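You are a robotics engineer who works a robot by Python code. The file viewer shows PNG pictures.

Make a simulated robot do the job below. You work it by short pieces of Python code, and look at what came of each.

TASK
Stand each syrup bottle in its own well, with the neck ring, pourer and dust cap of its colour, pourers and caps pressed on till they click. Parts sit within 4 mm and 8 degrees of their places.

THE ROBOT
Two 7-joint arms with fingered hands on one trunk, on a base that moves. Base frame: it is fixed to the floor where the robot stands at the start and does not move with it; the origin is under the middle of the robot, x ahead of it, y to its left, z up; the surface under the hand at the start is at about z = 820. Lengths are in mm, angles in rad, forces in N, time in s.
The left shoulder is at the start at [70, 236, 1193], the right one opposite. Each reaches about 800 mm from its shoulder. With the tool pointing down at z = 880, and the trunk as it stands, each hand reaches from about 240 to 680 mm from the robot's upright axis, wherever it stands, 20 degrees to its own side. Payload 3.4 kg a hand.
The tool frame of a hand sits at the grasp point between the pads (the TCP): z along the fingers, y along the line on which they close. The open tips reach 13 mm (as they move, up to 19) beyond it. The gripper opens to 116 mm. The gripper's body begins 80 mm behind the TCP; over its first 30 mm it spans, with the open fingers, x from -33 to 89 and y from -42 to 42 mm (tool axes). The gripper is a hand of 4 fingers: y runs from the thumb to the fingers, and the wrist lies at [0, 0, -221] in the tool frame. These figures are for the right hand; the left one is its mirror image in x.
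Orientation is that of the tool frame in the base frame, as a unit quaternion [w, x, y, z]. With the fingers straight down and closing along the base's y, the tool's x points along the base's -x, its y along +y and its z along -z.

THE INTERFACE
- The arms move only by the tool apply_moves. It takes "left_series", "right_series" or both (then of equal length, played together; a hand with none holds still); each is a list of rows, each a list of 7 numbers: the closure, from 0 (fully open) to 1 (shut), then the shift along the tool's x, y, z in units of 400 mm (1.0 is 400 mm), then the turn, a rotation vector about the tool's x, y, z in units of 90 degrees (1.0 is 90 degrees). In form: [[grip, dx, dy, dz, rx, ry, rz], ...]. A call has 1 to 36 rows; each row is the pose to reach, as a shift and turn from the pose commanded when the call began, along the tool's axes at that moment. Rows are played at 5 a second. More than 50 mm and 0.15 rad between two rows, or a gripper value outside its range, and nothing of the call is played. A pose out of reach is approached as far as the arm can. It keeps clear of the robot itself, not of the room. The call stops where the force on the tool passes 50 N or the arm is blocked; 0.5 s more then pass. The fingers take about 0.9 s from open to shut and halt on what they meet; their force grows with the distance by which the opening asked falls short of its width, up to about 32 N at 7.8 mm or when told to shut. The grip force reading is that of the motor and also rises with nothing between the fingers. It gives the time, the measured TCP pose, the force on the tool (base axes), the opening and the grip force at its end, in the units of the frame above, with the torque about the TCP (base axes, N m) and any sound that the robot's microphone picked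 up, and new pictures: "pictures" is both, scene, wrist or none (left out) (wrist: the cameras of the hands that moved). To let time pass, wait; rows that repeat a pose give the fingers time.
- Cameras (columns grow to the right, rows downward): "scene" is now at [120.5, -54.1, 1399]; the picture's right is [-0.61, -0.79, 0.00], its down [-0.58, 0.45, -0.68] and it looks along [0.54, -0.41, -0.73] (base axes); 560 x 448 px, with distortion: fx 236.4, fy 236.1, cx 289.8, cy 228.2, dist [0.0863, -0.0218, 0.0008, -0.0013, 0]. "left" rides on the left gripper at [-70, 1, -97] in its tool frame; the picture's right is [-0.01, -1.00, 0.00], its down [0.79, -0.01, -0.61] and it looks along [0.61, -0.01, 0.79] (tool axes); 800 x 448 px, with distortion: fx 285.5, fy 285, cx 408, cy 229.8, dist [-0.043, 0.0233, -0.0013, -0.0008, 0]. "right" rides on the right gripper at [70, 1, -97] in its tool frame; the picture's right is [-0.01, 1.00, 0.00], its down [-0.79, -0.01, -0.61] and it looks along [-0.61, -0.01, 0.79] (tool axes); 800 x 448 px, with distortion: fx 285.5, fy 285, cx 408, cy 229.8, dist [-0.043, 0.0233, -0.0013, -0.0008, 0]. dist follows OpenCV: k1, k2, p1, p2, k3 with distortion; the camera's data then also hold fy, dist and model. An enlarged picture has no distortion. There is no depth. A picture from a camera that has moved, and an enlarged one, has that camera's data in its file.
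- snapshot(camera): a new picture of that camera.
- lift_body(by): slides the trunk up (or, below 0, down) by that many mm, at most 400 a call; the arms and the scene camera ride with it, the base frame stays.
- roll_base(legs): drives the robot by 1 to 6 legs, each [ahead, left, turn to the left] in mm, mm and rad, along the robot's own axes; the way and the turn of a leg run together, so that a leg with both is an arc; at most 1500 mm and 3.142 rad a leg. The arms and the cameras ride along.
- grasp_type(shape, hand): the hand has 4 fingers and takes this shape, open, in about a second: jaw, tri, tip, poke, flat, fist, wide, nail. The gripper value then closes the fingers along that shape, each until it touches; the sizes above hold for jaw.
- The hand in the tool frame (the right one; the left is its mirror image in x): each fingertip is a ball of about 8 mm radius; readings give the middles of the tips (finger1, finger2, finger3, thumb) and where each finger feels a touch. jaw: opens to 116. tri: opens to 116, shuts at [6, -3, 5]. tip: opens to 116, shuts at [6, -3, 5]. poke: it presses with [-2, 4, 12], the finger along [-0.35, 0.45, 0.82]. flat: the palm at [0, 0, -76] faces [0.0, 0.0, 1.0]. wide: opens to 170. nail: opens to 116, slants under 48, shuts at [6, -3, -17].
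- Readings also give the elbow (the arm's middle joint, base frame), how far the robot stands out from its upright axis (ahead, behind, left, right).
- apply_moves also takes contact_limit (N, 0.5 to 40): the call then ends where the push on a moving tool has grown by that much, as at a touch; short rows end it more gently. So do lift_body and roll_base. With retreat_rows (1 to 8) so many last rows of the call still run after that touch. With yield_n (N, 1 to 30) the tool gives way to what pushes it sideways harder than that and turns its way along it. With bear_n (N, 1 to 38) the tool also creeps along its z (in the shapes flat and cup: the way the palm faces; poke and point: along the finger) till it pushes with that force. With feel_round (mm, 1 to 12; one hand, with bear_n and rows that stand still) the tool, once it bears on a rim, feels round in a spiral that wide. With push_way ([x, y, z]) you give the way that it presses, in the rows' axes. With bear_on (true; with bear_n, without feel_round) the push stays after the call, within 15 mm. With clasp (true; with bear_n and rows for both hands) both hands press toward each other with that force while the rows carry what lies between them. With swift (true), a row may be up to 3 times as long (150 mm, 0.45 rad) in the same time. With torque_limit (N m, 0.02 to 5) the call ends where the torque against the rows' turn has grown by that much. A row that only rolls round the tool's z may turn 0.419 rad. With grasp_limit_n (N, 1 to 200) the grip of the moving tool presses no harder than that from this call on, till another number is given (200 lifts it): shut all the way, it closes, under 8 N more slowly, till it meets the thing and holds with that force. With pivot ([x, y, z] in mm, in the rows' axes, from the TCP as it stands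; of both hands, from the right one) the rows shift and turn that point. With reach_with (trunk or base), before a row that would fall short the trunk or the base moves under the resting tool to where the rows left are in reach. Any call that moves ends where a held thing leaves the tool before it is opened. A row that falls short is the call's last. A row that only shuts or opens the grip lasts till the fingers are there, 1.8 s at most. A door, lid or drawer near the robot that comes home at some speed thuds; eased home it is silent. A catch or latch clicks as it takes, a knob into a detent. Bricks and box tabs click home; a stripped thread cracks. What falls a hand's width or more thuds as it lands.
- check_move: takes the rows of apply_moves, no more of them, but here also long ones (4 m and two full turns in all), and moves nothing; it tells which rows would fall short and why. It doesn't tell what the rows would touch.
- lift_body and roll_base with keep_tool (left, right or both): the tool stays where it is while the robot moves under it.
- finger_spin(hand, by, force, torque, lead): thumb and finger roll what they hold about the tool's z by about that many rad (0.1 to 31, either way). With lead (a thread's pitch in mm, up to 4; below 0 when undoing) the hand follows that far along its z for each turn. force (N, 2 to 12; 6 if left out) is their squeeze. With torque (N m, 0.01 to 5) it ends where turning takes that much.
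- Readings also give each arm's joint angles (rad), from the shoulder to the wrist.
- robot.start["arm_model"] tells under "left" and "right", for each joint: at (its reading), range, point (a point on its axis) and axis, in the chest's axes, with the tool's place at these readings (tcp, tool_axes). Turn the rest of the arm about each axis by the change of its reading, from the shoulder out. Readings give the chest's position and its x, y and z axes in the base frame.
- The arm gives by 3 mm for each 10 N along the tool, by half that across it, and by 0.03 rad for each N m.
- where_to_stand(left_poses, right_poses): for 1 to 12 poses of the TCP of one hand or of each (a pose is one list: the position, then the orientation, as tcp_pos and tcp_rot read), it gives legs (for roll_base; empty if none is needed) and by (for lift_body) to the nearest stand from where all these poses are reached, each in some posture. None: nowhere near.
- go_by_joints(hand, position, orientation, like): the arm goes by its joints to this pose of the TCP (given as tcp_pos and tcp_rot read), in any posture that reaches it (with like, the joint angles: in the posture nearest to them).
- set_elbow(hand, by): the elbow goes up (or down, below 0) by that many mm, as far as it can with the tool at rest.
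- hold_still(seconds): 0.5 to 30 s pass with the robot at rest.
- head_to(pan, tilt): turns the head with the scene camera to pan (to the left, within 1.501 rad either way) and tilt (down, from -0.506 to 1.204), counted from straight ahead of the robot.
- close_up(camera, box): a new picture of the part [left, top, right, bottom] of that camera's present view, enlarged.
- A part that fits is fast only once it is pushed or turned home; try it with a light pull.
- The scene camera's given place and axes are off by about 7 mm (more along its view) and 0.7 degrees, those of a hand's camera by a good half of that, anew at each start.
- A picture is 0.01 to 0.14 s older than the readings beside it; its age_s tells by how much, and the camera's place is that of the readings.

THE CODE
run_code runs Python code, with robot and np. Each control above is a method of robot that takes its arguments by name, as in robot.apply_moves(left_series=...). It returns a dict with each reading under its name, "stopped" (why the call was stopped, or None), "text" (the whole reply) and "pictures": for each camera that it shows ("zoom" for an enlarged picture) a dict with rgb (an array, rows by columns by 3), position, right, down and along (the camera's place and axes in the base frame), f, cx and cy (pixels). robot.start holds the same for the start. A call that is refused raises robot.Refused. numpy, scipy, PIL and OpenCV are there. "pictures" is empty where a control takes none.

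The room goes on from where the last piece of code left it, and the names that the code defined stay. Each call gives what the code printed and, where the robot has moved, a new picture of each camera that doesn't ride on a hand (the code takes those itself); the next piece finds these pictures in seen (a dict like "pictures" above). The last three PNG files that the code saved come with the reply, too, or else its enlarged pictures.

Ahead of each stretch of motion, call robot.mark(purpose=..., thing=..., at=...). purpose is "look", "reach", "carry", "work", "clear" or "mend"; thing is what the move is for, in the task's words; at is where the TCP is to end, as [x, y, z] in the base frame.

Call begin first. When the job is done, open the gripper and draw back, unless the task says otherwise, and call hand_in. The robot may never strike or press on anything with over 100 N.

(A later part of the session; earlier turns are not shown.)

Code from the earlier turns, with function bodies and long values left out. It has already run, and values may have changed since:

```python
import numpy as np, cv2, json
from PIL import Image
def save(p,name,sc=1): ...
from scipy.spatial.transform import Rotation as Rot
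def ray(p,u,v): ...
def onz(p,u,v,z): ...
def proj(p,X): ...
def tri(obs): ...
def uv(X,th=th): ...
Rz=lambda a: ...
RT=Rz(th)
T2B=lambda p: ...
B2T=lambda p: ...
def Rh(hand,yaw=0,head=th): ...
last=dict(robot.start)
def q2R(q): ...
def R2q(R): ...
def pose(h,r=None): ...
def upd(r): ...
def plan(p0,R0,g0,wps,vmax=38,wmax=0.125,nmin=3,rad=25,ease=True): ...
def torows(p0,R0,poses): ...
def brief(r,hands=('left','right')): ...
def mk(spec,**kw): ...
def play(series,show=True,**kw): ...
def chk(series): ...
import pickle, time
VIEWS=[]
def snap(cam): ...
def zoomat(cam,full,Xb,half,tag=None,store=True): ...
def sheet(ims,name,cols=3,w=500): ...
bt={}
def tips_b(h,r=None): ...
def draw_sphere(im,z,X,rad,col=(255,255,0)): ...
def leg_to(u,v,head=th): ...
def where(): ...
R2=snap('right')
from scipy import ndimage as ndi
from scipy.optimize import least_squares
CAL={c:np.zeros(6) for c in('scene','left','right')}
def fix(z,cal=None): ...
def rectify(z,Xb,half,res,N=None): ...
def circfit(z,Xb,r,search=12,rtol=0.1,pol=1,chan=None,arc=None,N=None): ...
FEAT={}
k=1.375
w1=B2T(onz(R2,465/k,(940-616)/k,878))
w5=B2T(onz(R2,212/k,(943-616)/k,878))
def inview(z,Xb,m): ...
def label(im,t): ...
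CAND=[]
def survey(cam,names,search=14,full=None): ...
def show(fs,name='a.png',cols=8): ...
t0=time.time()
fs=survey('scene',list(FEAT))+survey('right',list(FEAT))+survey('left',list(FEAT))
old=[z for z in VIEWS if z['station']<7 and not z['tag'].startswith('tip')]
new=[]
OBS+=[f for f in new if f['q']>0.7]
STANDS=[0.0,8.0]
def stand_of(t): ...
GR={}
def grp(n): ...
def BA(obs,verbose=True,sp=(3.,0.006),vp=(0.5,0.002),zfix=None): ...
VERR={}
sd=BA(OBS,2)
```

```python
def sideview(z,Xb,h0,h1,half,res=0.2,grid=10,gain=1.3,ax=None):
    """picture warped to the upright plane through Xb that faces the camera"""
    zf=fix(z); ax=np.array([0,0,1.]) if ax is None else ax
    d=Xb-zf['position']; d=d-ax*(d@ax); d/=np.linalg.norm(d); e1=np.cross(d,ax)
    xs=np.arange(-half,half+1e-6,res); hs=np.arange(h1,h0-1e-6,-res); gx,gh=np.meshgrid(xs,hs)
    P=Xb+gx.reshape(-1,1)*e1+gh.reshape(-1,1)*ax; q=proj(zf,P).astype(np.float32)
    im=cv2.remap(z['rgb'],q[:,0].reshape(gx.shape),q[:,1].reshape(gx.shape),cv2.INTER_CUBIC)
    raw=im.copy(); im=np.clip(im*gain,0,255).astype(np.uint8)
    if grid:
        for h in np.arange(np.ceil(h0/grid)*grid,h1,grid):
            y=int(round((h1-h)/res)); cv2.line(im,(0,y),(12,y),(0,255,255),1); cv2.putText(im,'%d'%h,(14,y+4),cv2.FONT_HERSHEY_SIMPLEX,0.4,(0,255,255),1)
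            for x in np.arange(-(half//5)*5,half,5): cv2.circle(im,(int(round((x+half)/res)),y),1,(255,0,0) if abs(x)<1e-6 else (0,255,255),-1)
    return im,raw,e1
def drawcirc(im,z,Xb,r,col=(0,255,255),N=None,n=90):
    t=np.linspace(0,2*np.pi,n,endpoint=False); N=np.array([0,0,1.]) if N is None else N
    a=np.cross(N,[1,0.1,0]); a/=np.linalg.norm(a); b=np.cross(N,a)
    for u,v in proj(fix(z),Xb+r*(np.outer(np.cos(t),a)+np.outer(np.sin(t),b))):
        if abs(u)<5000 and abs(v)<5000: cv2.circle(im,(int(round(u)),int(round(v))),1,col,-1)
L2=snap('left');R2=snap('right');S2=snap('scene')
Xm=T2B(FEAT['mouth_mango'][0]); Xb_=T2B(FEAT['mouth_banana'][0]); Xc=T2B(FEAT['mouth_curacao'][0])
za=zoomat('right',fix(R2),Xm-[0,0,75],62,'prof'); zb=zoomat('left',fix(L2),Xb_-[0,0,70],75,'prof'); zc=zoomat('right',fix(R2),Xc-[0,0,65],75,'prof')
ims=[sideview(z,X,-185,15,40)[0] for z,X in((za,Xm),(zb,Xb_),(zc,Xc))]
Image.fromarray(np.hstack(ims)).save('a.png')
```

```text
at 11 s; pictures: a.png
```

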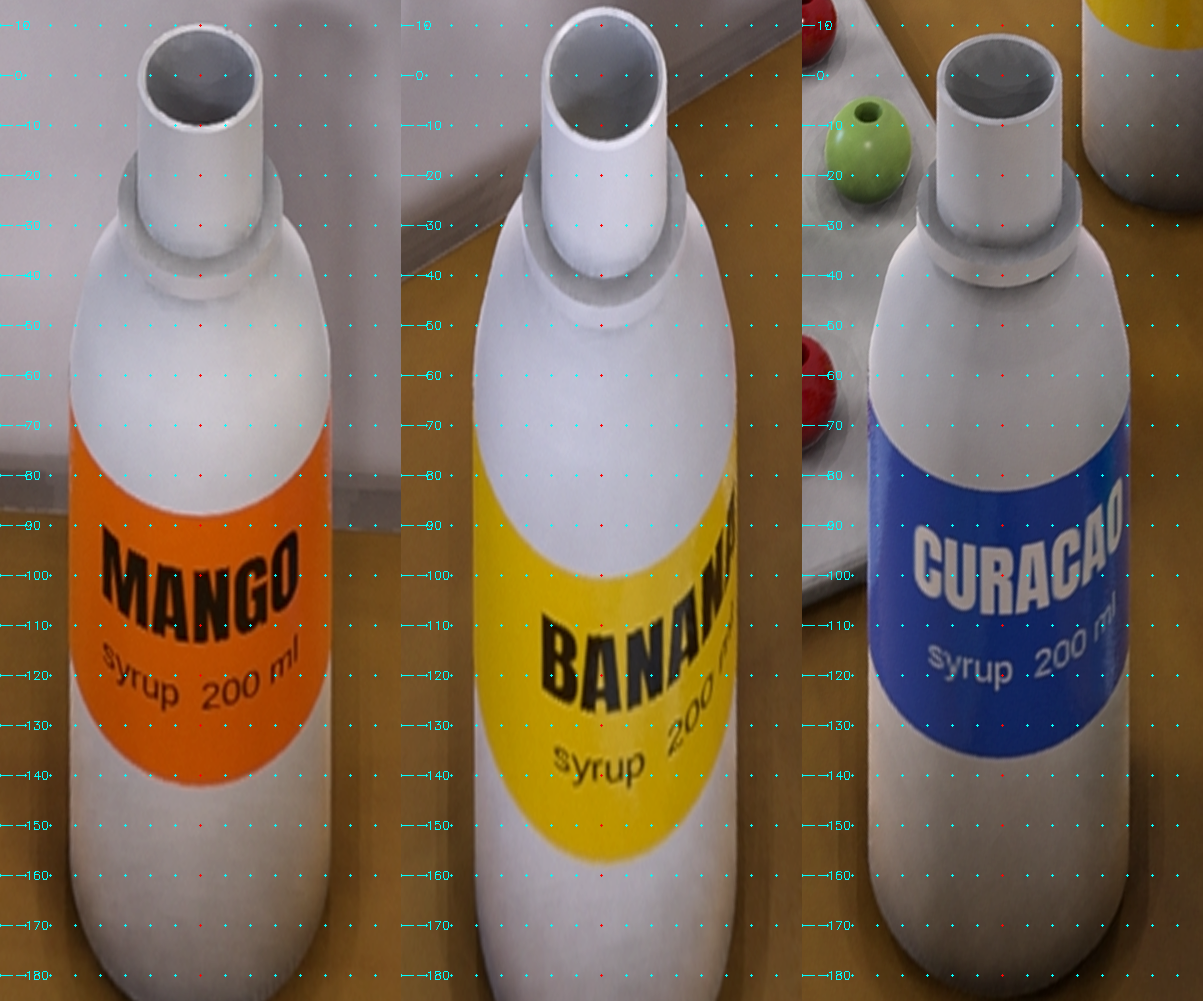

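```python
def W(h,p,yaw=None,g=None,R=None):
    return (None if p is None else T2B(p), R if R is not None else (None if yaw is None else Rh(h,yaw)), g)
c=FEAT['mouth_curacao'][0]; b=FEAT['mouth_banana'][0]
s=mk({'right':[W('right',[c[0]-10,c[1]-45,1050],0.65,0.38),W('right',[c[0],c[1],1008],0.75,0.38)],
      'left':[W('left',[b[0]-12,b[1]+8,1045],-0.1,0.38),W('left',[b[0],b[1],1008],-0.05,0.38)]})
r=robot.check_move(**s); print(r['text'], len(s['left_series']))
if 'every row is in reach' in r['text']:
    robot.mark(purpose='reach',thing='curacao and banana syrup bottles',at=T2B([c[0],c[1],912]).tolist())
    r=play(s,pictures='wrist'); sheet([r['pictures']['left'],r['pictures']['right']],'a.png',cols=1,w=1100)
    print(r['left_fingertips'],r['right_fingertips'])
```

```text
right hand would fall short: row 10, 11, 12, 13 (row 10: joint 1, 2 at its end (1 is at the shoulder); short by 11.0 mm and 0.017 rad; another posture of the arm reaches the last pose; with reach_with the robot looks for a place from which the rows are in reach)
left fingertips at the last pose, as now bent (base frame): [[815.0, -36.0, 1003.0], [846.0, -59.0, 1003.0], [924.0, 48.0, 1003.0], [893.0, 70.0, 1003.0]]
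right fingertips at the last pose, as now bent (base frame): [[655.0, 16.0, 1003.0], [692.0, 23.0, 1003.0], [714.0, -108.0, 1003.0], [677.0, -114.0, 1003.0]] 13
at 11 s; pictures: scene
```

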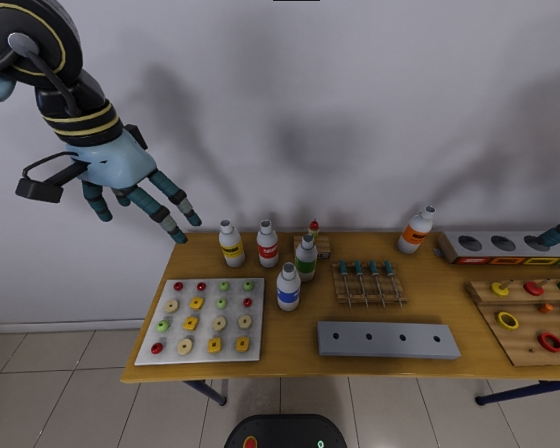

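```python
AM=robot.start['arm_model']
def fk(h,q,r=None):
    r=r or last; m=AM[h]; R=np.eye(3); t=np.zeros(3); pts=[]
    for a,p,q0,qq in zip(m['axis'],m['point'],m['at'],q):
        a=np.array(a);p=np.array(p); pts.append(R@p+t); Rj=Rot.from_rotvec(a/np.linalg.norm(a)*(qq-q0)).as_matrix()
        t=R@(p-Rj@p)+t; R=R@Rj
    C=np.array(r['chest axes']).T; c=np.array(r['chest position'])
    return c+C@(R@np.array(m['tcp'])+t), C@R@np.array(m['tool_axes']).T, [c+C@p for p in pts]
def ik(h,p,R,q0,r=None,w=3.):
    rg=np.array(AM[h]['range'])
    def f(q):
        a,b,_=fk(h,q,r); return np.r_[a-p,200*Rot.from_matrix(b@R.T).as_rotvec(),w*(q-q0)]
    s=least_squares(f,np.clip(q0,rg[:,0]+.02,rg[:,1]-.02),bounds=(rg[:,0]+.01,rg[:,1]-.01)); return s.x,np.linalg.norm(s.fun[:6])
for h in('left','right'): print(B2T(fk(h,last[h+'_joint angles'])[0]),B2T(pose(h)[0]))
tp=T2B([575,265,1075]); tR=Rh('right',0.6)
qg,e=ik('right',tp,tR,np.array([1.7,0.6,-1.4,1.8,-1.4,1.8,2.0])); print(np.round(qg,2).tolist(),e)
q0=np.array(last['right_joint angles'])
for t in np.linspace(0,1,9):
    p,R,pts=fk('right',q0+(qg-q0)*t); print(B2T(p),np.round((RT.T@R)[:,2],2).tolist(),'elbow',B2T(pts[3]))
```

```text
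[ 608.6  553.9 1112.3] [ 610.5  552.6 1111. ]
[ 498.4  -27.3 1168.8] [ 502.8  -30.7 1167.1]
[1.72, 0.61, -1.39, 2.04, -1.34, 1.75, 2.42] 0.032452563824206436
[ 498.4  -27.3 1168.8] [-0.0, 0.0, -1.0] elbow [ 232.1 -141.9 1297.6]
[ 516.3  -13.9 1145.6] [0.01, 0.13, -0.99] elbow [ 252.6 -157.8 1255.9]
[ 536.8   12.5 1125.8] [0.01, 0.24, -0.97] elbow [ 284.  -164.4 1220.4]
[ 556.5   49.9 1111.2] [-0.02, 0.31, -0.95] elbow [ 323.5 -161.6 1194.4]
[ 572.1   94.8 1101.8] [-0.05, 0.33, -0.94] elbow [ 367.6 -149.7 1179.9]
[ 581.3  143.3 1095.9] [-0.08, 0.31, -0.95] elbow [ 412.2 -129.3 1177.9]
[ 583.4  190.5 1091. ] [-0.09, 0.24, -0.97] elbow [ 453.4 -101.2 1187.7]
[ 580.2  232.3 1084.4] [-0.06, 0.13, -0.99] elbow [ 487.5  -66.7 1207.9]
[ 575.  265. 1075.] [-0.0, 0.0, -1.0] elbow [ 512.   -27.  1235.6]
at 11 s; pictures: none, as the robot has not moved
```

```python
robot.mark(purpose='reach',thing='curacao and banana syrup bottles',at=T2B([c[0],c[1],912]).tolist())
r=upd(robot.go_by_joints(hand='right',position=tp.tolist(),orientation=R2q(tR),like=qg.tolist())); brief(r,['right'])
fs=survey('right',['mouth_curacao','mouth_cherry','mouth_banana','mouth_mint','hole3','hole1','mouth_mango'],search=7)
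s=mk({'right':[W('right',[c[0]-3,c[1]-10,1035],0.7,0.38),W('right',[c[0],c[1],1008],0.75,0.38)],
      'left':[W('left',[b[0]-12,b[1]+8,1045],-0.1,0.38),W('left',[b[0],b[1],1008],-0.05,0.38)]})
r=robot.check_move(**s); print(r['text'], len(s['left_series']))
if 'every row is in reach' in r['text']:
    r=play(s,pictures='wrist'); sheet([r['pictures']['left'],r['pictures']['right']],'a.png',cols=1,w=1100)
    print(r['left_fingertips'],r['right_fingertips'])
show(fs,'b.png')
```

```text
t 13.3 stopped: None {}
  right T [ 575.6  266.5 1074.9] z-axis [0.002, 0.001, -1.0] F [-0.1 -0.6 -0.1] gap 116.2 gf 0.1 q [1.702, 0.606, -1.372, 2.047, -1.351, 1.759, 2.431]
every row is in reach
left fingertips at the last pose, as now bent (base frame): [[816.0, -37.0, 1003.0], [847.0, -60.0, 1004.0], [925.0, 47.0, 1003.0], [894.0, 69.0, 1003.0]]
right fingertips at the last pose, as now bent (base frame): [[655.0, 12.0, 1003.0], [693.0, 19.0, 1003.0], [715.0, -111.0, 1003.0], [678.0, -118.0, 1003.0]] 7
t 16.0 stopped: None {}
  right T [ 600.2  334.5 1008.1] z-axis [-0.002, -0.001, -1.0] F [ 0.6  0.2 -0.9] gap 71.9 gf 0.2 q [1.604, 0.361, -1.494, 1.848, -1.518, 1.646, 2.306]
  left T [ 725.6  481.6 1009.5] z-axis [0.003, -0.003, -1.0] F [-0.2  0.9  0.1] gap 72.0 gf 0.1 q [1.674, 0.614, -1.597, 1.553, -1.492, 1.6, 2.47]
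[[-18.9, 44.5, 5.3], [19.0, 44.1, 4.8], [18.5, -44.1, 5.0], [-18.6, -43.3, 4.2]] [[19.5, 43.6, 4.1], [-18.8, 44.0, 3.7], [-19.3, -44.1, 5.7], [19.2, -43.8, 5.5]]
at 16 s; pictures: scene, a.png, b.png
```

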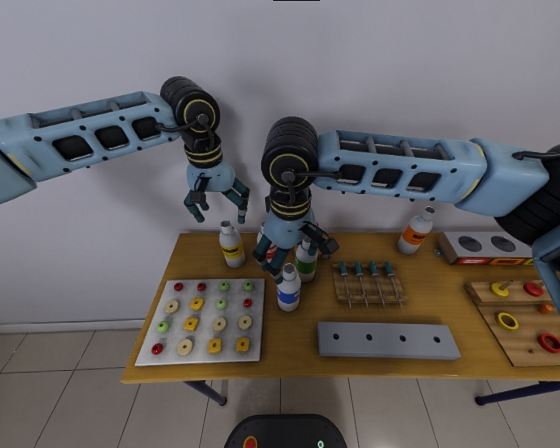

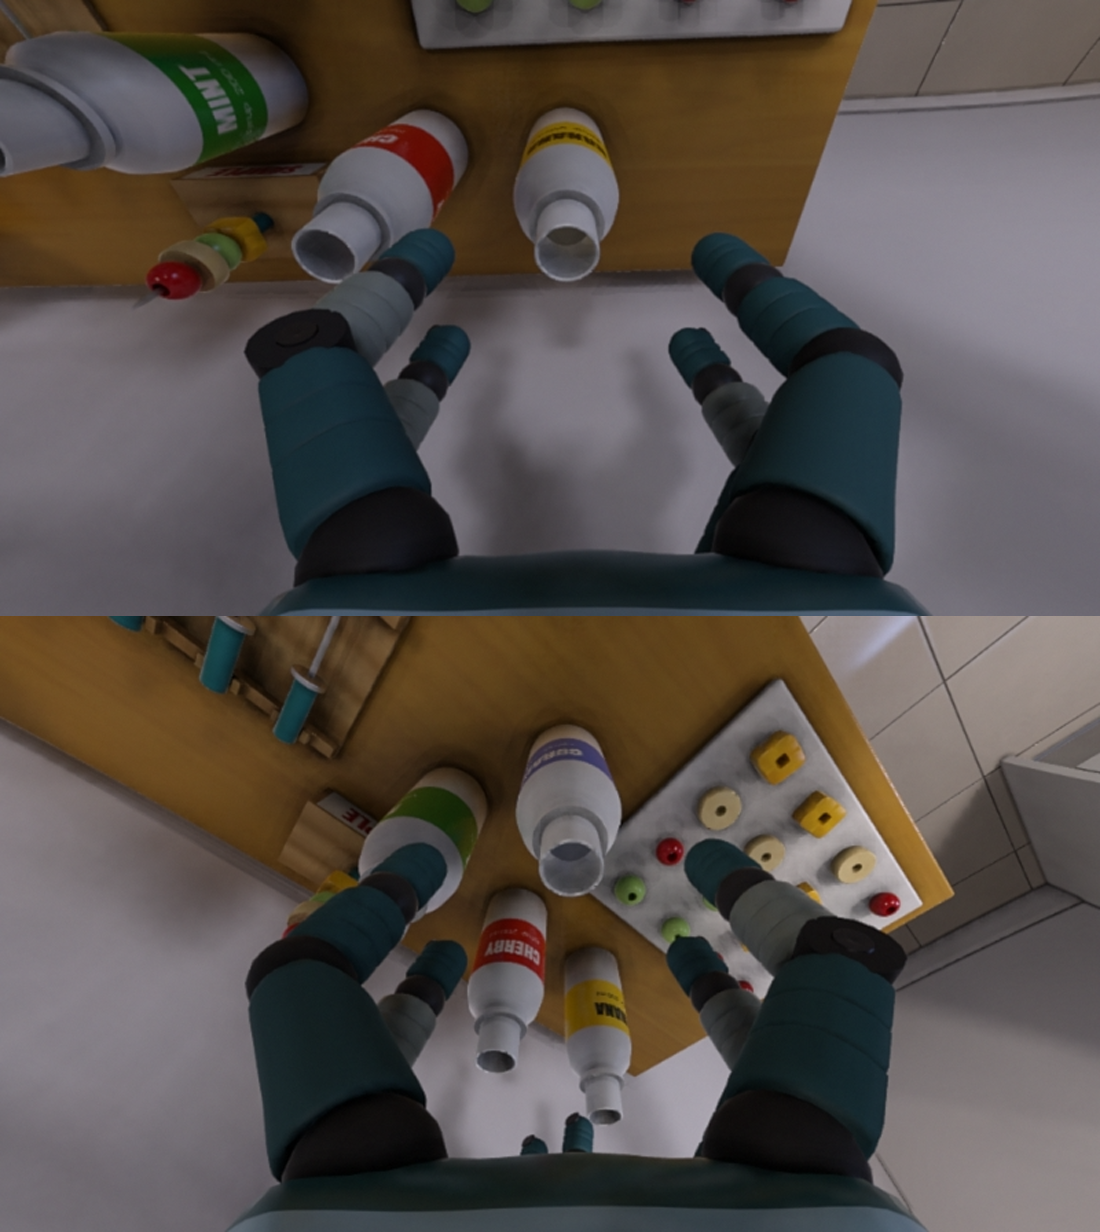

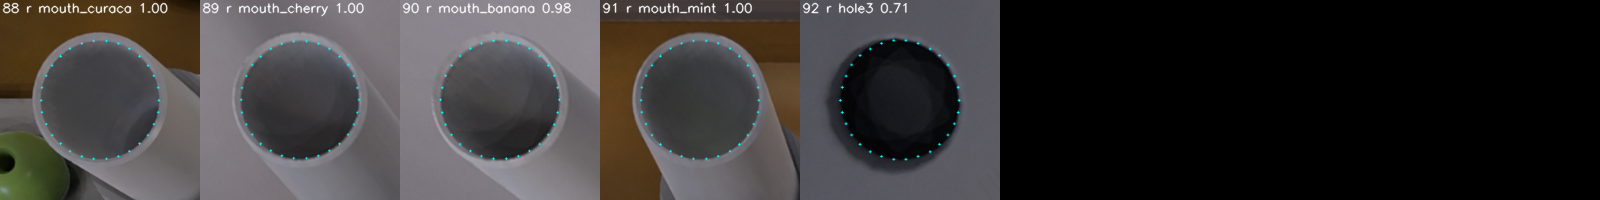

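```python
OBS+=[f for f in fs if f['q']>0.9]
fs=survey('right',['mouth_curacao','mouth_cherry','mouth_banana'],search=5)+survey('left',['mouth_cherry','mouth_banana'],search=5)
show(fs,'b.png')
OBS+=[f for f in fs if f['q']>0.7]
sd=BA(OBS,2)
for n,f in FEAT.items():
    if 'mouth' in n: print(n,f[0],sd.get(n))
def totool(h,z,u,v,x):
    p,R=pose(h); o,d=ray(fix(z),u,v); o=R.T@(o-p); d=R.T@d; return o+d*(x-o[0])/d[0]
Ls=snap('left'); Rs=snap('right')
for nm,(u,v) in dict(knuckle_face=(298,335)).items(): print(nm,totool('left',Ls,u/1.375,v/1.375,-29))
for nm,(u,v) in dict(kn_out=(246,350),mid_out=(320,300),j2=(400,280),tip=(428,255),prox_out=(275,480),far_j2=(428,380),far_tip=(447,345)).items(): print(nm,totool('left',Ls,u/1.375,v/1.375,19 if 'far' in nm else -19))
z=zoomat('scene',fix(snap('scene')),T2B([725,482,1040]),50,store=False); save(z,'a.png',1.5)
```

```text
scene [0.9 6.6 6.4] [-2.1 11.2 -2.9] sd [1.3 2.3 2.2] [2.6 2.6 2.5]
left [ 0.2 -3.7 -3.5] [ 1.9 -2.4 -4.6] sd [1.6 2.  2.3] [2.3 2.7 2.6]
right [-2.7 -0.4 -3.7] [2.7 1.6 4.4] sd [1.4 1.9 2.3] [2.  2.5 2.5]
{'hole': ([847.61, 6.27], np.float64(2.9)), 'mouth': ([972.89, 10.95], np.float64(2.8)), 'ring': ([835.72, 13.16], np.float64(2.9)), 'spout': ([893.71, 1.86], np.float64(2.9)), 'well': ([863.16, 27.28], np.float64(2.9))}
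stand 0 [-0.4 -0.7  0.3] sd [1.3 1.4 1.8]
('left', 6.2) [-0.1  0.  -0.  -0.4 -1.   0.5] n 2 rms 0.15
('left', 10.7) [ 0.2 -0.  -0.2  0.5  0.8 -0.4] n 7 rms 0.15
('left', 16.0) [-0.1 -0.1  0.1  0.1  0.  -0.5] n 2 rms 0.04
('right', 6.2) [ 0.2  0.1  0.1  0.1  0.4 -0.5] n 13 rms 0.04
('right', 10.7) [-0.   0.  -0.  -0.1 -0.1  0.6] n 16 rms 0.05
('right', 13.3) [ 0.1 -0.3 -0.2  0.5  0.9  0.1] n 4 rms 0.07
('right', 16.0) [-0.3  0.2  0.  -0.3 -1.1  0.1] n 3 rms 0.03
('scene', 6.2) [ 0.1  0.  -0.  -0.   0.5 -0. ] n 19 rms 0.07
('scene', 10.7) [-0.1  0.   0.1 -0.  -0.1 -0.1] n 14 rms 0.08
rms 0.08 worst [(42, 'mouth_mango', np.float64(0.3)), (84, 'mouth_cherry', np.float64(0.2)), (4, 'mouth_mango', np.float64(0.2)), (47, 'hole3', np.float64(0.1))]
mouth_banana [722.9 482.8 972.9] [1.6 1.6]
mouth_cherry [720.3 388.8 972.9] [1.6 1.6]
mouth_curacao [599.1 336.1 972.9] [1.4 1.4]
mouth_mint [675.3 291.8 972.9] [1.5 1.5]
mouth_mango [764.6 -13.5 972.9] [2.  1.9]
knuckle_face [-29.   48.8 -43.9]
kn_out [-19.   67.6 -37.2]
mid_out [-19.   60.9 -18.6]
j2 [-19.  44.  -9.]
tip [-19.   40.3   4.9]
prox_out [-19.   44.4 -66.3]
far_j2 [19.  43.9 -9.4]
far_tip [19.  41.6  7.8]
at 16 s; pictures: b.png, a.png
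```

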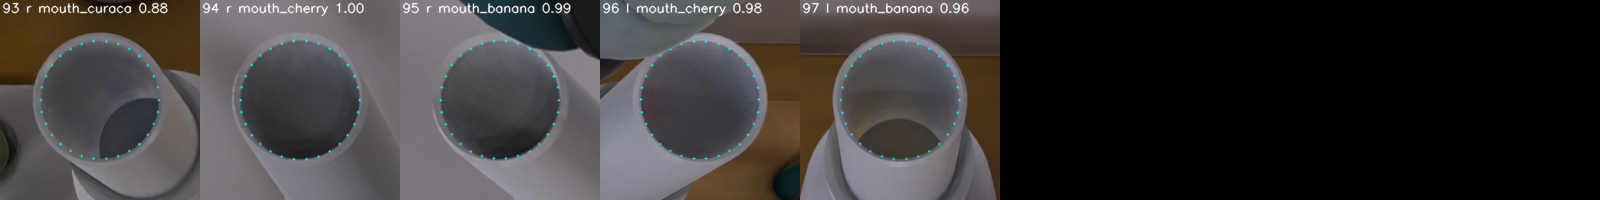

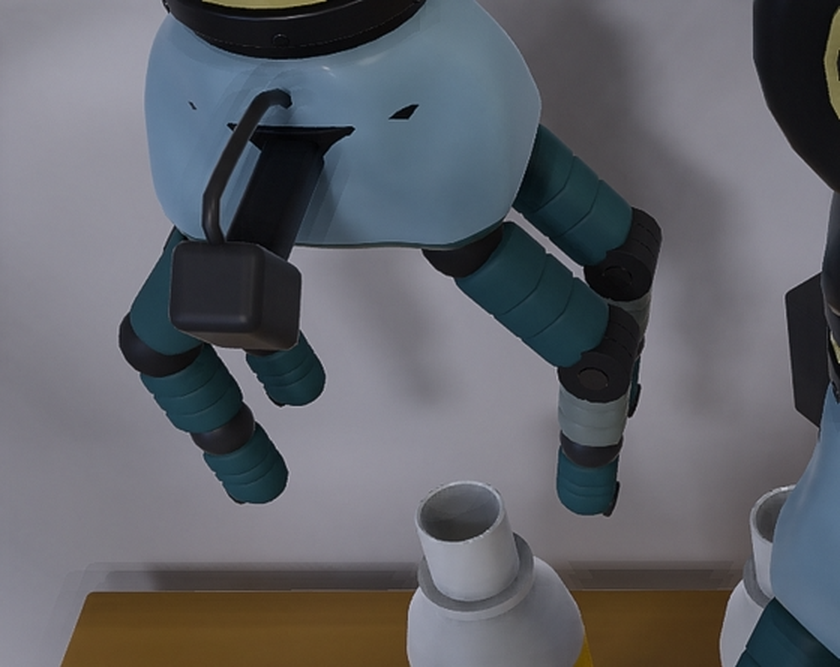

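```python
def inner_edges(h,full):
    """inner edge of each fingertip, as y in the tool frame, measured in enlarged pictures"""
    p,R=pose(h); out=[]; ims=[]
    for t in last[h+'_fingertips']:
        X=p+R@np.array(t); z=zoomat(h,fix(full),X,48,store=False); zf=fix(z)
        im=z['rgb'].astype(float); m=((im[...,2]>im[...,0]*1.35)&(im[...,1]>im[...,0]*1.25)&(im[...,1]>0.7*im[...,2]))
        m=ndi.binary_opening(m,iterations=3); lab,n=ndi.label(m); u,v=proj(zf,X)[0]
        vv,uu=np.nonzero(m); j=np.argmin((uu-u)**2+(vv-v)**2); m=lab==lab[vv[j],uu[j]]
        vv,uu=np.nonzero(m); d=np.stack([(uu-z['cx'])/z['f'],(vv-z['cy'])/z['f'],np.ones(len(uu))],1)@np.stack([zf['right'],zf['down'],zf['along']])@R
        o=R.T@(zf['position']-p); w=np.array(t)-o; w[1]=0; Dn=np.linalg.norm(w); w/=Dn
        y=o[1]+d[:,1]/(d@w)*Dn; n2=np.cross(w,[0,1,0]); e=(d@n2)/(d@w)*Dn
        k=np.abs(e)<6; yi=np.sign(t[1])*np.min(np.sign(t[1])*y[k]); out.append(yi-t[1])
        im=z['rgb'].copy(); im[m^ndi.binary_erosion(m)]=(255,255,0); ims.append(im)
    return np.array(out),ims
allim=[]
for h,F in(('left',Ls),('right',Rs)):
    o,ims=inner_edges(h,F); allim+=ims; print(h,np.round(o,2).tolist(),'mean',o.mean().round(2))
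    p,R=pose(h); print('  mouth in tool',R.T@(T2B(FEAT['mouth_banana' if h=='left' else 'mouth_curacao'][0])-p))
sheet(allim,'a.png',cols=4,w=380)
```

```text
left [-12.06, -11.35, 6.73, 5.83] mean -2.71
  mouth in tool [-2.9 -1.2 36.6]
right [-9.09, -9.05, 8.7, 8.31] mean -0.28
  mouth in tool [-0.3  1.9 35.2]
at 16 s; pictures: a.png
```

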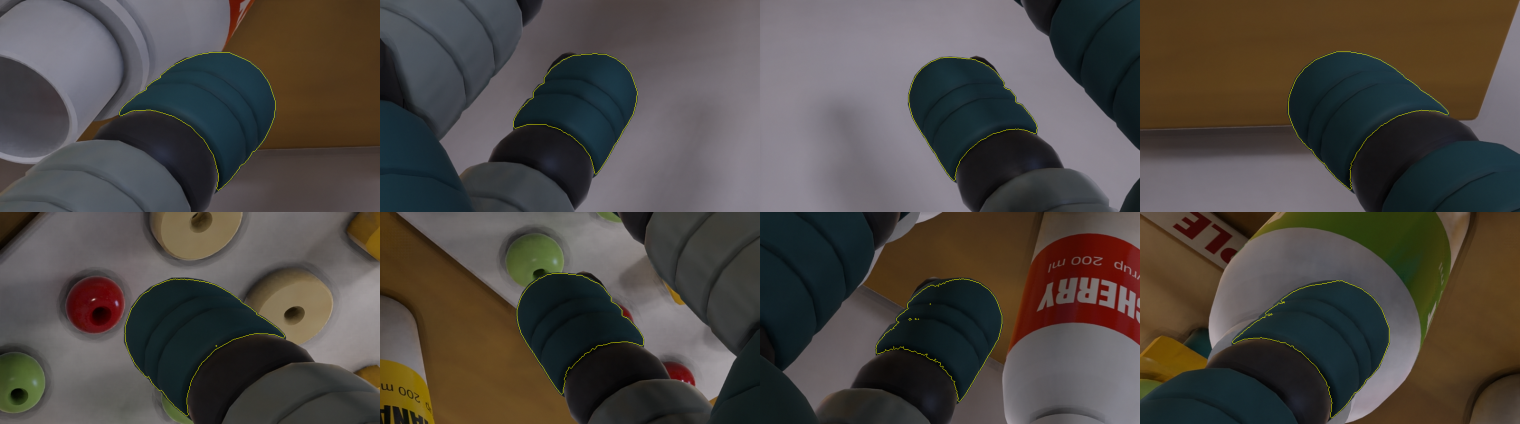

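```python
def tipfit(h,full):
    p,R=pose(h); out=[]; ims=[]
    for t in last[h+'_fingertips']:
        t=np.array(t); X=p+R@t; z=zoomat(h,fix(full),X,48,store=False); zf=fix(z)
        im=z['rgb'].astype(float); m=((im[...,2]>im[...,0]*1.35)&(im[...,1]>im[...,0]*1.25)&(im[...,1]>0.7*im[...,2]))
        m=ndi.binary_opening(m,iterations=3); lab,n=ndi.label(m); u,v=proj(zf,X)[0]
        vv,uu=np.nonzero(m); j=np.argmin((uu-u)**2+(vv-v)**2); m=ndi.binary_fill_holes(lab==lab[vv[j],uu[j]])
        vv,uu=np.nonzero(m^ndi.binary_erosion(m)); d=np.stack([(uu-z['cx'])/z['f'],(vv-z['cy'])/z['f'],np.ones(len(uu))],1); d/=np.linalg.norm(d,axis=1)[:,None]
        A=np.stack([zf['right'],zf['down'],zf['along']],1); dt=d@A.T@R; o=R.T@(zf['position']-p)
        w=t-o; Dn=np.linalg.norm(w); w/=Dn; e1=np.array([0,-np.sign(t[1]),0.]); e1-=w*(e1@w); e1/=np.linalg.norm(e1); e2=np.cross(w,e1); e2*=np.sign(e2[2])
        a=dt@e1/(dt@w)*Dn; b_=dt@e2/(dt@w)*Dn
        c=np.array([a.max()-8.3,b_.max()-8.3]); ang=np.degrees(np.arctan2(b_-c[1],a-c[0])); k=(ang>-15)&(ang<100)
        f=least_squares(lambda x: np.hypot(a[k]-x[0],b_[k]-x[1])-x[2],[*c,8.3]); 
        f8=least_squares(lambda x: np.hypot(a[k]-x[0],b_[k]-x[1])-8.0,c)
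        print(h,t,'free',np.round(f.x,2).tolist(),'rms %.2f'%np.std(f.fun),'r8',np.round(f8.x,2).tolist(),'rms %.2f'%np.std(f8.fun))
        out.append(dict(h=h,t=t,d=d[k][::8],o=R.T@(np.array(z['position'])-p),A=R.T@np.stack([z['right'],z['down'],z['along']],1)))
    return out
TIPS=tipfit('left',Ls)+tipfit('right',Rs)
def tipres(T,c,rad):
    o=T['o']+T['A']@c[:3]; d=Rot.from_rotvec(c[3:]).apply(T['d'])@T['A'].T; V=T['t']-o
    return np.linalg.norm(V-d*(d@V)[:,None],axis=1)-rad
for rad in (7.5,8,8.5):
  for h in('left','right'):
    f=least_squares(lambda x: np.concatenate([tipres(T,np.r_[x,CAL[h][3:]],rad) for T in TIPS if T['h']==h]),CAL[h][:3]); print(rad,h,f.x,np.std(f.fun).round(2),CAL[h][:3])
```

```text
left [-18.9  44.5   5.3] free [3.99, 0.12, 7.67] rms 0.04 r8 [3.7, -0.14] rms 0.07
left [19.  44.1  4.8] free [3.56, 1.71, 7.48] rms 0.06 r8 [3.1, 1.29] rms 0.12
left [ 18.5 -44.1   5. ] free [-0.9, 0.94, 7.39] rms 0.05 r8 [-1.45, 0.44] rms 0.13
left [-18.6 -43.3   4.2] free [-1.94, 0.54, 7.44] rms 0.04 r8 [-2.43, 0.08] rms 0.12
right [19.5 43.6  4.1] free [1.28, -1.57, 7.35] rms 0.04 r8 [0.71, -2.1] rms 0.13
right [-18.8  44.    3.7] free [1.25, 0.27, 7.46] rms 0.05 r8 [0.77, -0.17] rms 0.12
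right [-19.3 -44.1   5.7] free [1.28, -0.62, 7.19] rms 0.08 r8 [0.56, -1.29] rms 0.19
right [ 19.2 -43.8   5.5] free [0.61, -1.94, 7.32] rms 0.08 r8 [0.02, -2.5] rms 0.16
7.5 left [-2.7 -2.5 -7.4] 0.36 [ 0.2 -3.7 -3.5]
7.5 right [-2.4 -1.2 -7.8] 0.41 [-2.7 -0.4 -3.7]
8 left [-2.7 -3.1 -6.2] 0.36 [ 0.2 -3.7 -3.5]
8 right [-2.4 -1.7 -6.6] 0.49 [-2.7 -0.4 -3.7]
8.5 left [-2.6 -3.7 -5. ] 0.42 [ 0.2 -3.7 -3.5]
8.5 right [-2.3 -2.3 -5.3] 0.6 [-2.7 -0.4 -3.7]
at 16 s; pictures: 153_zoom.png, 154_zoom.png, 155_zoom.png
```

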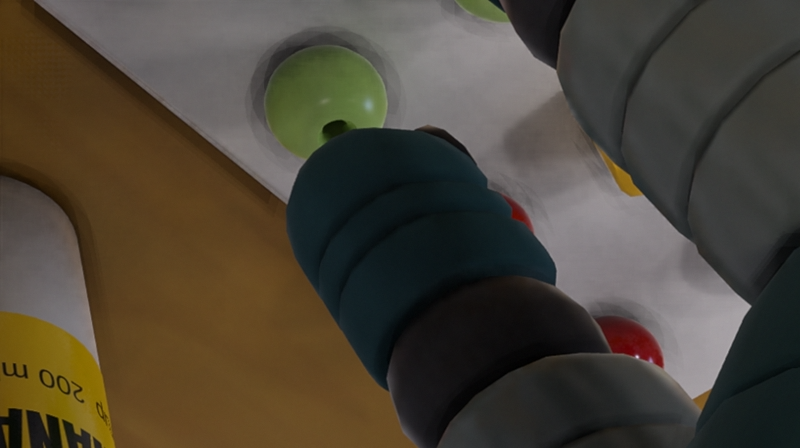

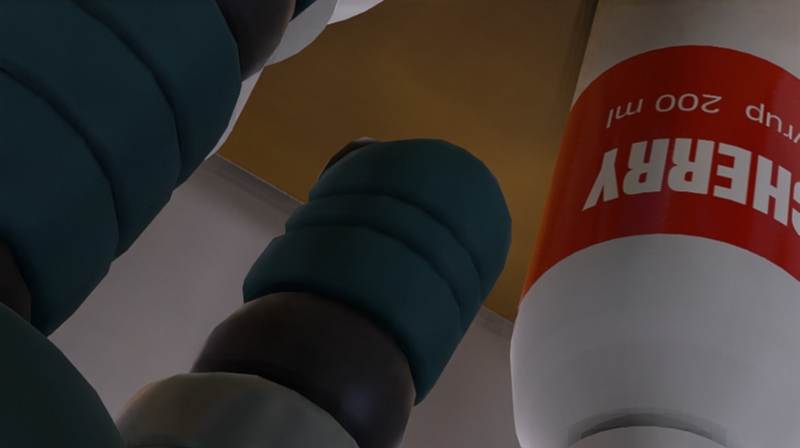

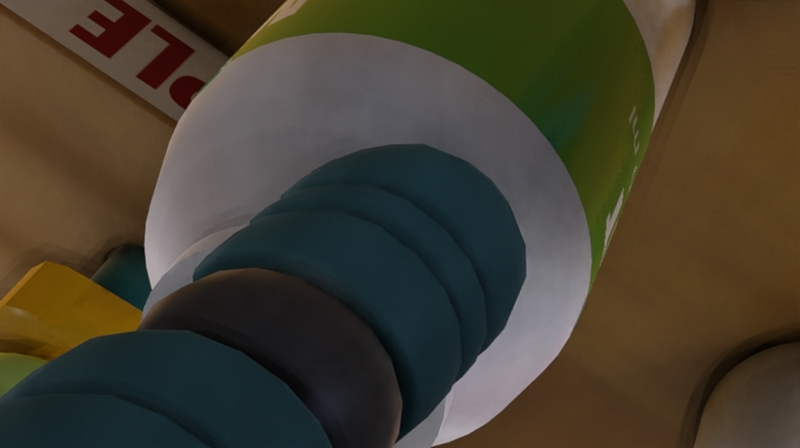

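```python
import inspect
def BA(obs,verbose=True,sp=(2.,0.004),vp=(0.5,0.002),zfix=None):
    names=sorted({f['name'] for f in obs}); groups=sorted({grp(n) for n in names})
    cams=['scene','left','right']; vs=sorted({(f['cam'],f['station']) for f in obs}); cur=len(STANDS)-1
    sts=sorted({stand_of(f['station']) for f in obs}-{cur})
    o_f=18; o_g=o_f+2*len(names); o_v=o_g+2*len(groups); o_s=o_v+6*len(vs); n=o_s+3*len(sts)
    x0=np.zeros(n)
    for i,c in enumerate(cams): x0[6*i:6*i+6]=CAL[c]
    for i,nm in enumerate(names): x0[o_f+2*i:o_f+2*i+2]=FEAT[nm][0][:2]
    for i,g in enumerate(groups):
        m=[FEAT[nm] for nm in names if grp(nm)==g]; x0[o_g+2*i]=np.mean([a[0][2] for a in m]); x0[o_g+2*i+1]=np.mean([a[1] for a in m])
    for i,v in enumerate(vs):
        if v in VERR: x0[o_v+6*i:o_v+6*i+6]=VERR[v]
    ci=np.array([cams.index(f['cam']) for f in obs]); fi=np.array([names.index(f['name']) for f in obs]); gi=np.array([groups.index(grp(f['name'])) for f in obs])
    vi=np.array([vs.index((f['cam'],f['station'])) for f in obs]); si=np.array([(sts+[cur]).index(stand_of(f['station'])) for f in obs])
    P=np.array([f['z']['position'] for f in obs]); A=np.array([np.stack([f['z']['right'],f['z']['down'],f['z']['along']],1) for f in obs]); U,_,Vt=np.linalg.svd(A); A=U@Vt
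    D=np.array([[(f['uv'][0]-f['z']['cx'])/f['z']['f'],(f['uv'][1]-f['z']['cy'])/f['z']['f'],1] for f in obs]); D/=np.linalg.norm(D,axis=1)[:,None]
    BP=np.array([list(f['z']['rd']['robot x, y, heading'][:2])+[0] for f in obs]); rd=np.array([f['rd'] for f in obs]); qq=np.array([f['q'] for f in obs])
    def model(x):
        c=x[:18].reshape(3,6)[ci]+x[o_v:o_s].reshape(-1,6)[vi]
        Pp=P+np.einsum('nij,nj->ni',A,c[:,:3]); Dd=np.einsum('nij,nj->ni',A,Rot.from_rotvec(c[:,3:]).apply(D))
        s=np.vstack([x[o_s:].reshape(-1,3),np.zeros((1,3))])[si]; Rs=Rot.from_rotvec(np.c_[0*s[:,:2],s[:,2]])
        Pp=Rs.apply(Pp-BP)+BP+np.c_[s[:,:2],0*s[:,0]]; Dd=Rs.apply(Dd)
        g=x[o_g:o_v].reshape(-1,2)[gi]; X=np.c_[x[o_f:o_g].reshape(-1,2)[fi],g[:,0]]@RT.T
        V=X-Pp; dist=np.linalg.norm(V,axis=1); e=V-Dd*np.sum(V*Dd,1)[:,None]
        er=rd*np.abs(V[:,2])-g[:,1]
        return e,dist,er,g[:,1]
    tcache={}
    def tres(h,c):
        k=(h,c.tobytes())
        if k not in tcache: tcache[k]=np.concatenate([tipres(T,c,7.8)/0.6*np.sqrt(2/len(T['d'])) for T in TIPS if T['h']==h]+[HELD[j](c) for j in HELD if j[0]==h])
        return tcache[k]
    def res(x):
        e,dist,er,rr=model(x); sg=(0.08+dist*0.0004)/qq**3
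        pr=[x[0:3]/6,x[3:6]/0.01,x[6:9]/4.5,x[9:12]/0.007,x[12:15]/4.5,x[15:18]/0.007,tres('left',x[6:12]),tres('right',x[12:18])]
        v=x[o_v:o_s].reshape(-1,6); s=x[o_s:].reshape(-1,3)
        ex=[np.array([(x[o_g+2*groups.index(g)]-zz)/sz]) for g,(zz,sz) in (zfix or {}).items() if g in groups]
        return np.concatenate([(e/sg[:,None]).ravel(),er/(0.1+0.004*rr+dist*0.0002)*qq**3]+pr+[(v[:,:3]/vp[0]).ravel(),(v[:,3:]/vp[1]).ravel(),(s[:,:2]/sp[0]).ravel(),s[:,2]/sp[1]]+ex)
    xs=np.ones(n); xs[:18]=np.tile([1,1,1,.002,.002,.002],3); xs[o_v:o_s]=np.tile([1,1,1,.002,.002,.002],len(vs)); xs[o_s:]=np.tile([1,1,.002],len(sts))
    f=least_squares(res,x0,loss='soft_l1',f_scale=2,x_scale=xs,max_nfev=25,ftol=1e-6); x=f.x
    sd=np.sqrt(np.diag(np.linalg.pinv(f.jac.T@f.jac)))
    for i,c in enumerate(cams): CAL[c]=x[6*i:6*i+6].copy()
    for i,g in enumerate(groups): GR[g]=x[o_g+2*i:o_g+2*i+2].copy()
    for i,nm in enumerate(names): FEAT[nm]=[np.r_[x[o_f+2*i:o_f+2*i+2],GR[grp(nm)][0]],GR[grp(nm)][1]]
    e,dist,er,_=model(x); en=np.linalg.norm(e,axis=1)
    VERR.update({v:x[o_v+6*i:o_v+6*i+6] for i,v in enumerate(vs)})
    if verbose:
        for i,c in enumerate(cams): print(c,CAL[c][:3],CAL[c][3:]*1000,'sd',sd[6*i:6*i+3],sd[6*i+3:6*i+6]*1000)
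        print({g:(np.round(GR[g],2).tolist(),float(round(sd[o_g+2*i],1))) for i,g in enumerate(groups)})
        for i,s in enumerate(sts): print('stand',s,x[o_s+3*i:o_s+3*i+3]*[1,1,1000],'sd',sd[o_s+3*i:o_s+3*i+3]*[1,1,1000])
        for i,v in enumerate(vs):
            if verbose>1 or v[1]==last['t']: print(v,x[o_v+6*i:o_v+6*i+6]*[1,1,1,1000,1000,1000],'n',(vi==i).sum(),'rms %.2f'%np.sqrt(np.mean(en[vi==i]**2)))
        print('rms %.2f'%np.sqrt(np.mean(en**2)),'worst',[(obs[j]['id'],obs[j]['name'],float(round(en[j],1))) for j in np.argsort(-en)[:4]])
    return {nm:sd[o_f+2*i:o_f+2*i+2] for i,nm in enumerate(names)}
HELD={}
sd=BA(OBS,2)
for n,f in FEAT.items():
    if 'mouth' in n: print(n,f[0],sd.get(n))
for h in('left','right'):
    p,R=pose(h); print(h,'mouth in tool',R.T@(T2B(FEAT['mouth_banana' if h=='left' else 'mouth_curacao'][0])-p))
save(Ls,'a.png',0.5)
```

```text
scene [1.7 7.  4.4] [-1.1 13.5 -0.5] sd [1.  1.3 1. ] [2.5 2.1 2. ]
left [-2.6 -3.  -6.4] [ 1.6 -2.6 -2.4] sd [0.5 0.4 0.8] [2.3 2.5 2.1]
right [-2.2 -1.5 -7.1] [ 1.9 -0.7  7. ] sd [0.4 0.4 0.8] [1.9 2.1 2. ]
{'hole': ([850.76, 6.25], 1.0), 'mouth': ([975.79, 10.92], 0.7), 'ring': ([838.79, 13.12], 1.0), 'spout': ([896.71, 1.85], 1.0), 'well': ([866.37, 27.19], 1.0)}
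stand 0 [0.  1.  0.4] sd [1.1 1.  1.6]
('left', 6.2) [-0.1 -0.  -0.   0.1 -1.1  0.6] n 2 rms 0.13
('left', 10.7) [ 0.2  0.1  0.  -0.1  0.9 -0.1] n 7 rms 0.08
('left', 16.0) [ 0.1 -0.4  0.   0.8  0.2 -0. ] n 2 rms 0.03
('right', 6.2) [ 0.3  0.   0.1  0.5  0.4 -0.6] n 13 rms 0.06
('right', 10.7) [-0.3 -0.   0.1  0.2 -0.4  0.5] n 16 rms 0.06
('right', 13.3) [ 0.  -0.2 -0.2  0.   0.6  0.1] n 4 rms 0.05
('right', 16.0) [-0.3  0.5 -0.  -1.  -1.3  0. ] n 3 rms 0.06
('scene', 6.2) [ 0.1 -0.   0.  -0.   0.7  0.1] n 19 rms 0.07
('scene', 10.7) [-0.1  0.1  0.  -0.  -0.2 -0.1] n 14 rms 0.06
rms 0.06 worst [(84, 'mouth_cherry', 0.2), (64, 'well_mango', 0.2), (42, 'mouth_mango', 0.2), (50, 'mouth_curacao', 0.1)]
mouth_banana [721.  480.4 975.8] [0.7 0.5]
mouth_cherry [718.  386.6 975.8] [0.6 0.5]
mouth_curacao [596.9 334.4 975.8] [0.5 0.4]
mouth_mint [672.8 290.  975.8] [0.6 0.5]
mouth_mango [761.  -14.7 975.8] [1.  0.8]
left mouth in tool [-4.7  1.4 33.7]
right mouth in tool [ 2.5  2.1 32.3]
at 16 s; pictures: a.png
```

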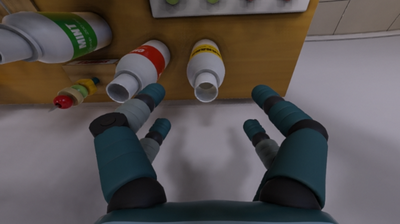

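```python
c=FEAT['mouth_curacao'][0]; b=FEAT['mouth_banana'][0]
s=mk({'right':[W('right',[c[0],c[1],985],0.75),W('right',[c[0],c[1],915],0.75)],
      'left':[W('left',[b[0],b[1],985],-0.05),W('left',[b[0],b[1],915],-0.05)]},vmax=25)
r=robot.check_move(**s); print(r['text'][:100], len(s['left_series']))
if 'every row is in reach' in r['text']:
    r=play(s,pictures='wrist'); sheet([r['pictures']['left'],r['pictures']['right']],'a.png',cols=1,w=900)
    for h,m in(('left',b),('right',c)):
        p,R=pose(h); print(h,'mouth in tool',R.T@(T2B(m)-p))
```

```text
every row is in reach
left fingertips at the last pose, as now bent (base frame): [[825.0, -18.0, 90 6
t 17.8 stopped: None {}
  right T [597.8 333.2 916.1] z-axis [-0.003, 0.0, -1.0] F [-0.4 -0.1 -0.1] gap 71.9 gf 0.1 q [1.457, 0.365, -1.637, 1.848, -1.702, 1.497, 2.299]
  left T [721.  479.7 914.5] z-axis [-0.002, -0.001, -1.0] F [0.3 0.2 0.1] gap 72.0 gf 0.1 q [1.517, 0.611, -1.676, 1.562, -1.616, 1.433, 2.487]
left mouth in tool [ -0.2  -0.6 -61.3]
right mouth in tool [ -0.1   1.6 -59.7]
at 18 s; pictures: scene, a.png
```

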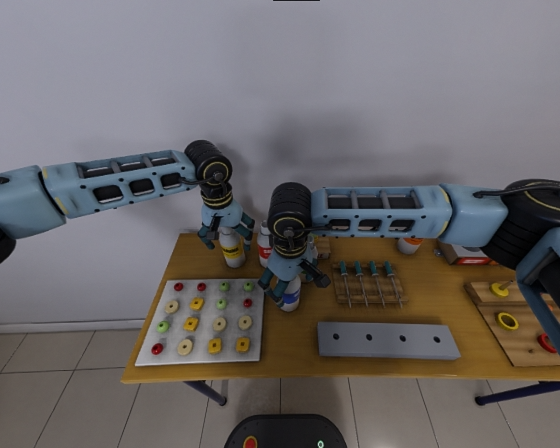

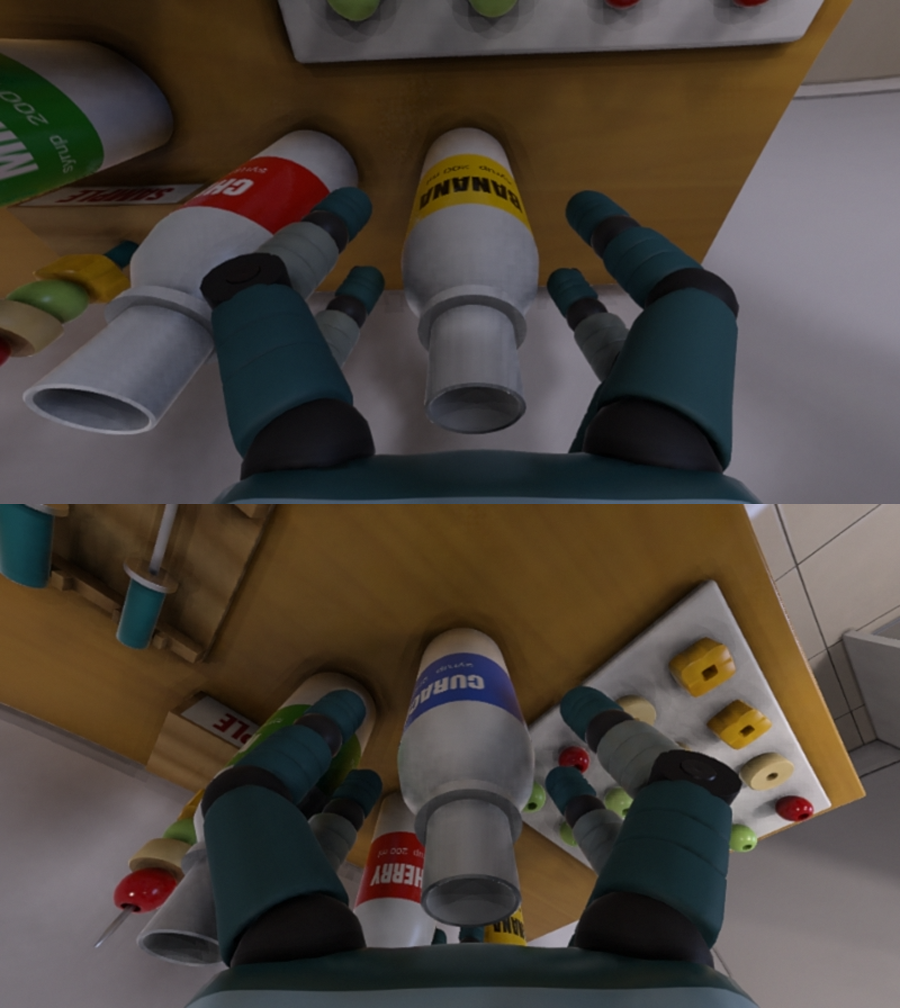

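```python
def axis_of(x): 
    a=RT@np.array([x[3],x[4],1.]); return a/np.linalg.norm(a)
def elem_pts(el,C,ax,o,n=40):
    d=o-C; d=d-ax*(d@ax); D=np.linalg.norm(d); e1=d/D; e2=np.cross(ax,e1)
    if el[0]=='c':
        _,h,r,a0,a1=el[:5]; t=np.radians(np.linspace(a0,a1,n))
        rad=np.outer(np.cos(t),e1)+np.outer(np.sin(t),e2); tg=-np.outer(np.sin(t),e1)+np.outer(np.cos(t),e2)
        return C+h*ax+r*rad,tg
    _,h0,r0,h1,r1=el[:5]; s=np.linspace(0,1,n//2); h=h0+(h1-h0)*s; r=r0+(r1-r0)*s; P=[];Tg=[]
    ho=(o-C)@ax; k=(r1-r0)/(h1-h0); ca=np.clip((r+k*(ho-h))/D,-1,1)
    for sg in (el[5] if len(el)>5 else (1,-1)):
        rad=np.outer(ca,e1)+sg*np.outer(np.sqrt(1-ca*ca),e2); P.append(C+np.outer(h,ax)+r[:,None]*rad); Tg.append(ax+k*rad)
    return np.vstack(P),np.vstack(Tg)
def modelfit(zs,model,x0,dims=None,free=(0,1,2,3,4),fd=(),ws=(3,1.5,0.8),prior=None,mask=None):
    """x=(u,v,z,tilt_u,tilt_v) in the table frame; model(dims)-> elements; ws: search widths in mm"""
    zs=zs if isinstance(zs,list) else [zs]; zf=[fix(z) for z in zs]; x=np.array(x0,float); dims=dict(dims or {}); free=list(free); xi=x.copy()
    Gs=[]
    for z in zs:
        I=np.log(z['rgb'].astype(np.float32)+15); I=cv2.GaussianBlur(I,(0,0),1.2); Gs.append((cv2.Sobel(I,cv2.CV_32F,1,0)/8,cv2.Sobel(I,cv2.CV_32F,0,1)/8))
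    def pts(x,dims,k):
        m=model(dims); m=m[k] if isinstance(m,dict) else m
        o=[elem_pts(e,T2B(x[:3]),axis_of(x),zf[k]['position']) for e in m]
        return np.vstack([a for a,b in o]),np.vstack([b for a,b in o]),np.concatenate([[i]*len(a) for i,(a,b) in enumerate(o)])
    for w in ws:
        data=[]
        for k,z in enumerate(zf):
            P,Tg,ei=pts(x,dims,k); q=proj(z,P); t=proj(z,P+0.1*Tg)-q; t/=np.linalg.norm(t,axis=1)[:,None]; nn=np.c_[-t[:,1],t[:,0]]
            sc=z['f']/((P-z['position'])@z['along']); d=np.linspace(-1,1,61)[None]*np.maximum(w*sc,2.5)[:,None]
            X=(q[:,:1]+nn[:,:1]*d).astype(np.float32); Y=(q[:,1:]+nn[:,1:]*d).astype(np.float32)
            gx=cv2.remap(Gs[k][0],X,Y,cv2.INTER_LINEAR); gy=cv2.remap(Gs[k][1],X,Y,cv2.INTER_LINEAR)
            gn=np.linalg.norm(gx*nn[:,0,None,None]+gy*nn[:,1,None,None],axis=2); gt=np.linalg.norm(gx*t[:,0,None,None]+gy*t[:,1,None,None],axis=2)
            g=(gn-gt)*np.exp(-0.5*np.linspace(-1,1,61)**2); j=g.argmax(1); H,Wd=z['rgb'].shape[:2]
            ok=(j>0)&(j<60)&(g.max(1)>0.006)&(q[:,0]>4)&(q[:,0]<Wd-4)&(q[:,1]>4)&(q[:,1]<H-4)
            ii=np.arange(len(j)); E=np.c_[X[ii,j],Y[ii,j]]
            if mask is not None: ok&=~mask(z)[np.clip(E[:,1].astype(int),0,H-1),np.clip(E[:,0].astype(int),0,Wd-1)]
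            data.append((E,nn,sc,ok,ei))
        def unpack(v):
            xx=x.copy(); xx[free]=v[:len(free)]; dd=dict(dims); dd.update(zip(fd,v[len(free):])); return xx,dd
        def res(v):
            xx,dd=unpack(v); out=[]
            for k,(E,nn,sc,ok,ei) in enumerate(data): out.append((np.sum((proj(zf[k],pts(xx,dd,k)[0])-E)*nn,1)/sc)[ok])
            if prior is not None: out.append(0.15*(xx-xi)/np.array(prior))
            return np.concatenate(out)
        v0=np.r_[x[free],[dims[k] for k in fd]]
        f=least_squares(res,v0,loss='cauchy',f_scale=max(0.12,w/6),x_scale=[1 if i<3 else .01 for i in free]+[1]*len(fd)); x,dims=unpack(f.x)
    ims=[]
    for k,(E,nn,sc,ok,ei) in enumerate(data):
        im=np.clip(zs[k]['rgb']*1.3,0,255).astype(np.uint8); q=proj(zf[k],pts(x,dims,k)[0]); e=np.abs(np.sum((q-E)*nn,1)/sc)
        for (u,v),o,ee in zip(q,ok,e):
            if abs(u)<5000 and abs(v)<5000: cv2.circle(im,(int(round(u)),int(round(v))),1,(0,255,0) if o and ee<0.3 else (255,0,255),-1)
        ims.append(im)
    return dict(x=x,dims=dims,ims=ims,inl=float(np.mean(np.abs(f.fun)<0.3)),med=float(np.median(np.abs(f.fun))))
def teal(z):
    if '_teal' not in z:
        im=cv2.GaussianBlur(z['rgb'],(0,0),1.5).astype(float); m=((im[...,2]>im[...,0]*1.35)&(im[...,1]>im[...,0]*1.25)&(im[...,1]>0.7*im[...,2])&(im[...,2]>0.85*im[...,1]))
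        z['_teal']=ndi.binary_dilation(ndi.binary_opening(m,iterations=3),iterations=5)
    return z['_teal']
BD=dict(rb=26.0,rn=12.4,ri=10.92,l0=-65.,l1=-115.,hf=-26.5,rf=16.3)
def bottle_model(d): return [('c',0,d['ri'],0,351),('l',-2,d['rn'],-22,d['rn']),('l',-62,d['rb'],-145,d['rb']),('c',d['l0'],d['rb'],-60,60),('c',d['l1'],d['rb'],-60,60),('c',d['hf'],d['rf'],-100,100)]
def handzoom(h,box=(150,85,680,400)):
    z=robot.close_up(camera=h,box=list(box))['pictures']['zoom']; z['cam']=h; z['station']=last['t']; z['rd']={k:v for k,v in last.items() if k not in('text','arm_model','pictures')}; return z
ZB={h:[handzoom(h,(270,95,560,257)),handzoom(h,(270,235,560,397))] for h in('left','right')}
ims=[]
for h,m in(('left',b),('right',c)):
    f=modelfit(ZB[h],bottle_model,[*m,0,0],BD,free=(0,1,2),fd=('rb','rn','l0','l1','hf','rf'),ws=(3,2,1,0.6),mask=teal); ims+=f['ims']
    print(h,f['x'][:3]-m,{k:round(float(v),2) for k,v in f['dims'].items()},f['inl'],f['med'])
sheet(ims,'a.png',cols=2,w=800)
```

```text
left [-5.2 -0.5  2.6] {'rb': 24.49, 'rn': 11.65, 'ri': 10.92, 'l0': -55.07, 'l1': -101.08, 'hf': -22.93, 'rf': 15.4} 0.9748953974895398 0.05533681862304525
right [-5.1 -7.5  5.2] {'rb': 23.01, 'rn': 11.02, 'ri': 10.92, 'l0': -60.35, 'l1': -94.83, 'hf': -24.72, 'rf': 14.38} 0.9139344262295082 0.037164986586784146
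at 18 s; pictures: a.png
```

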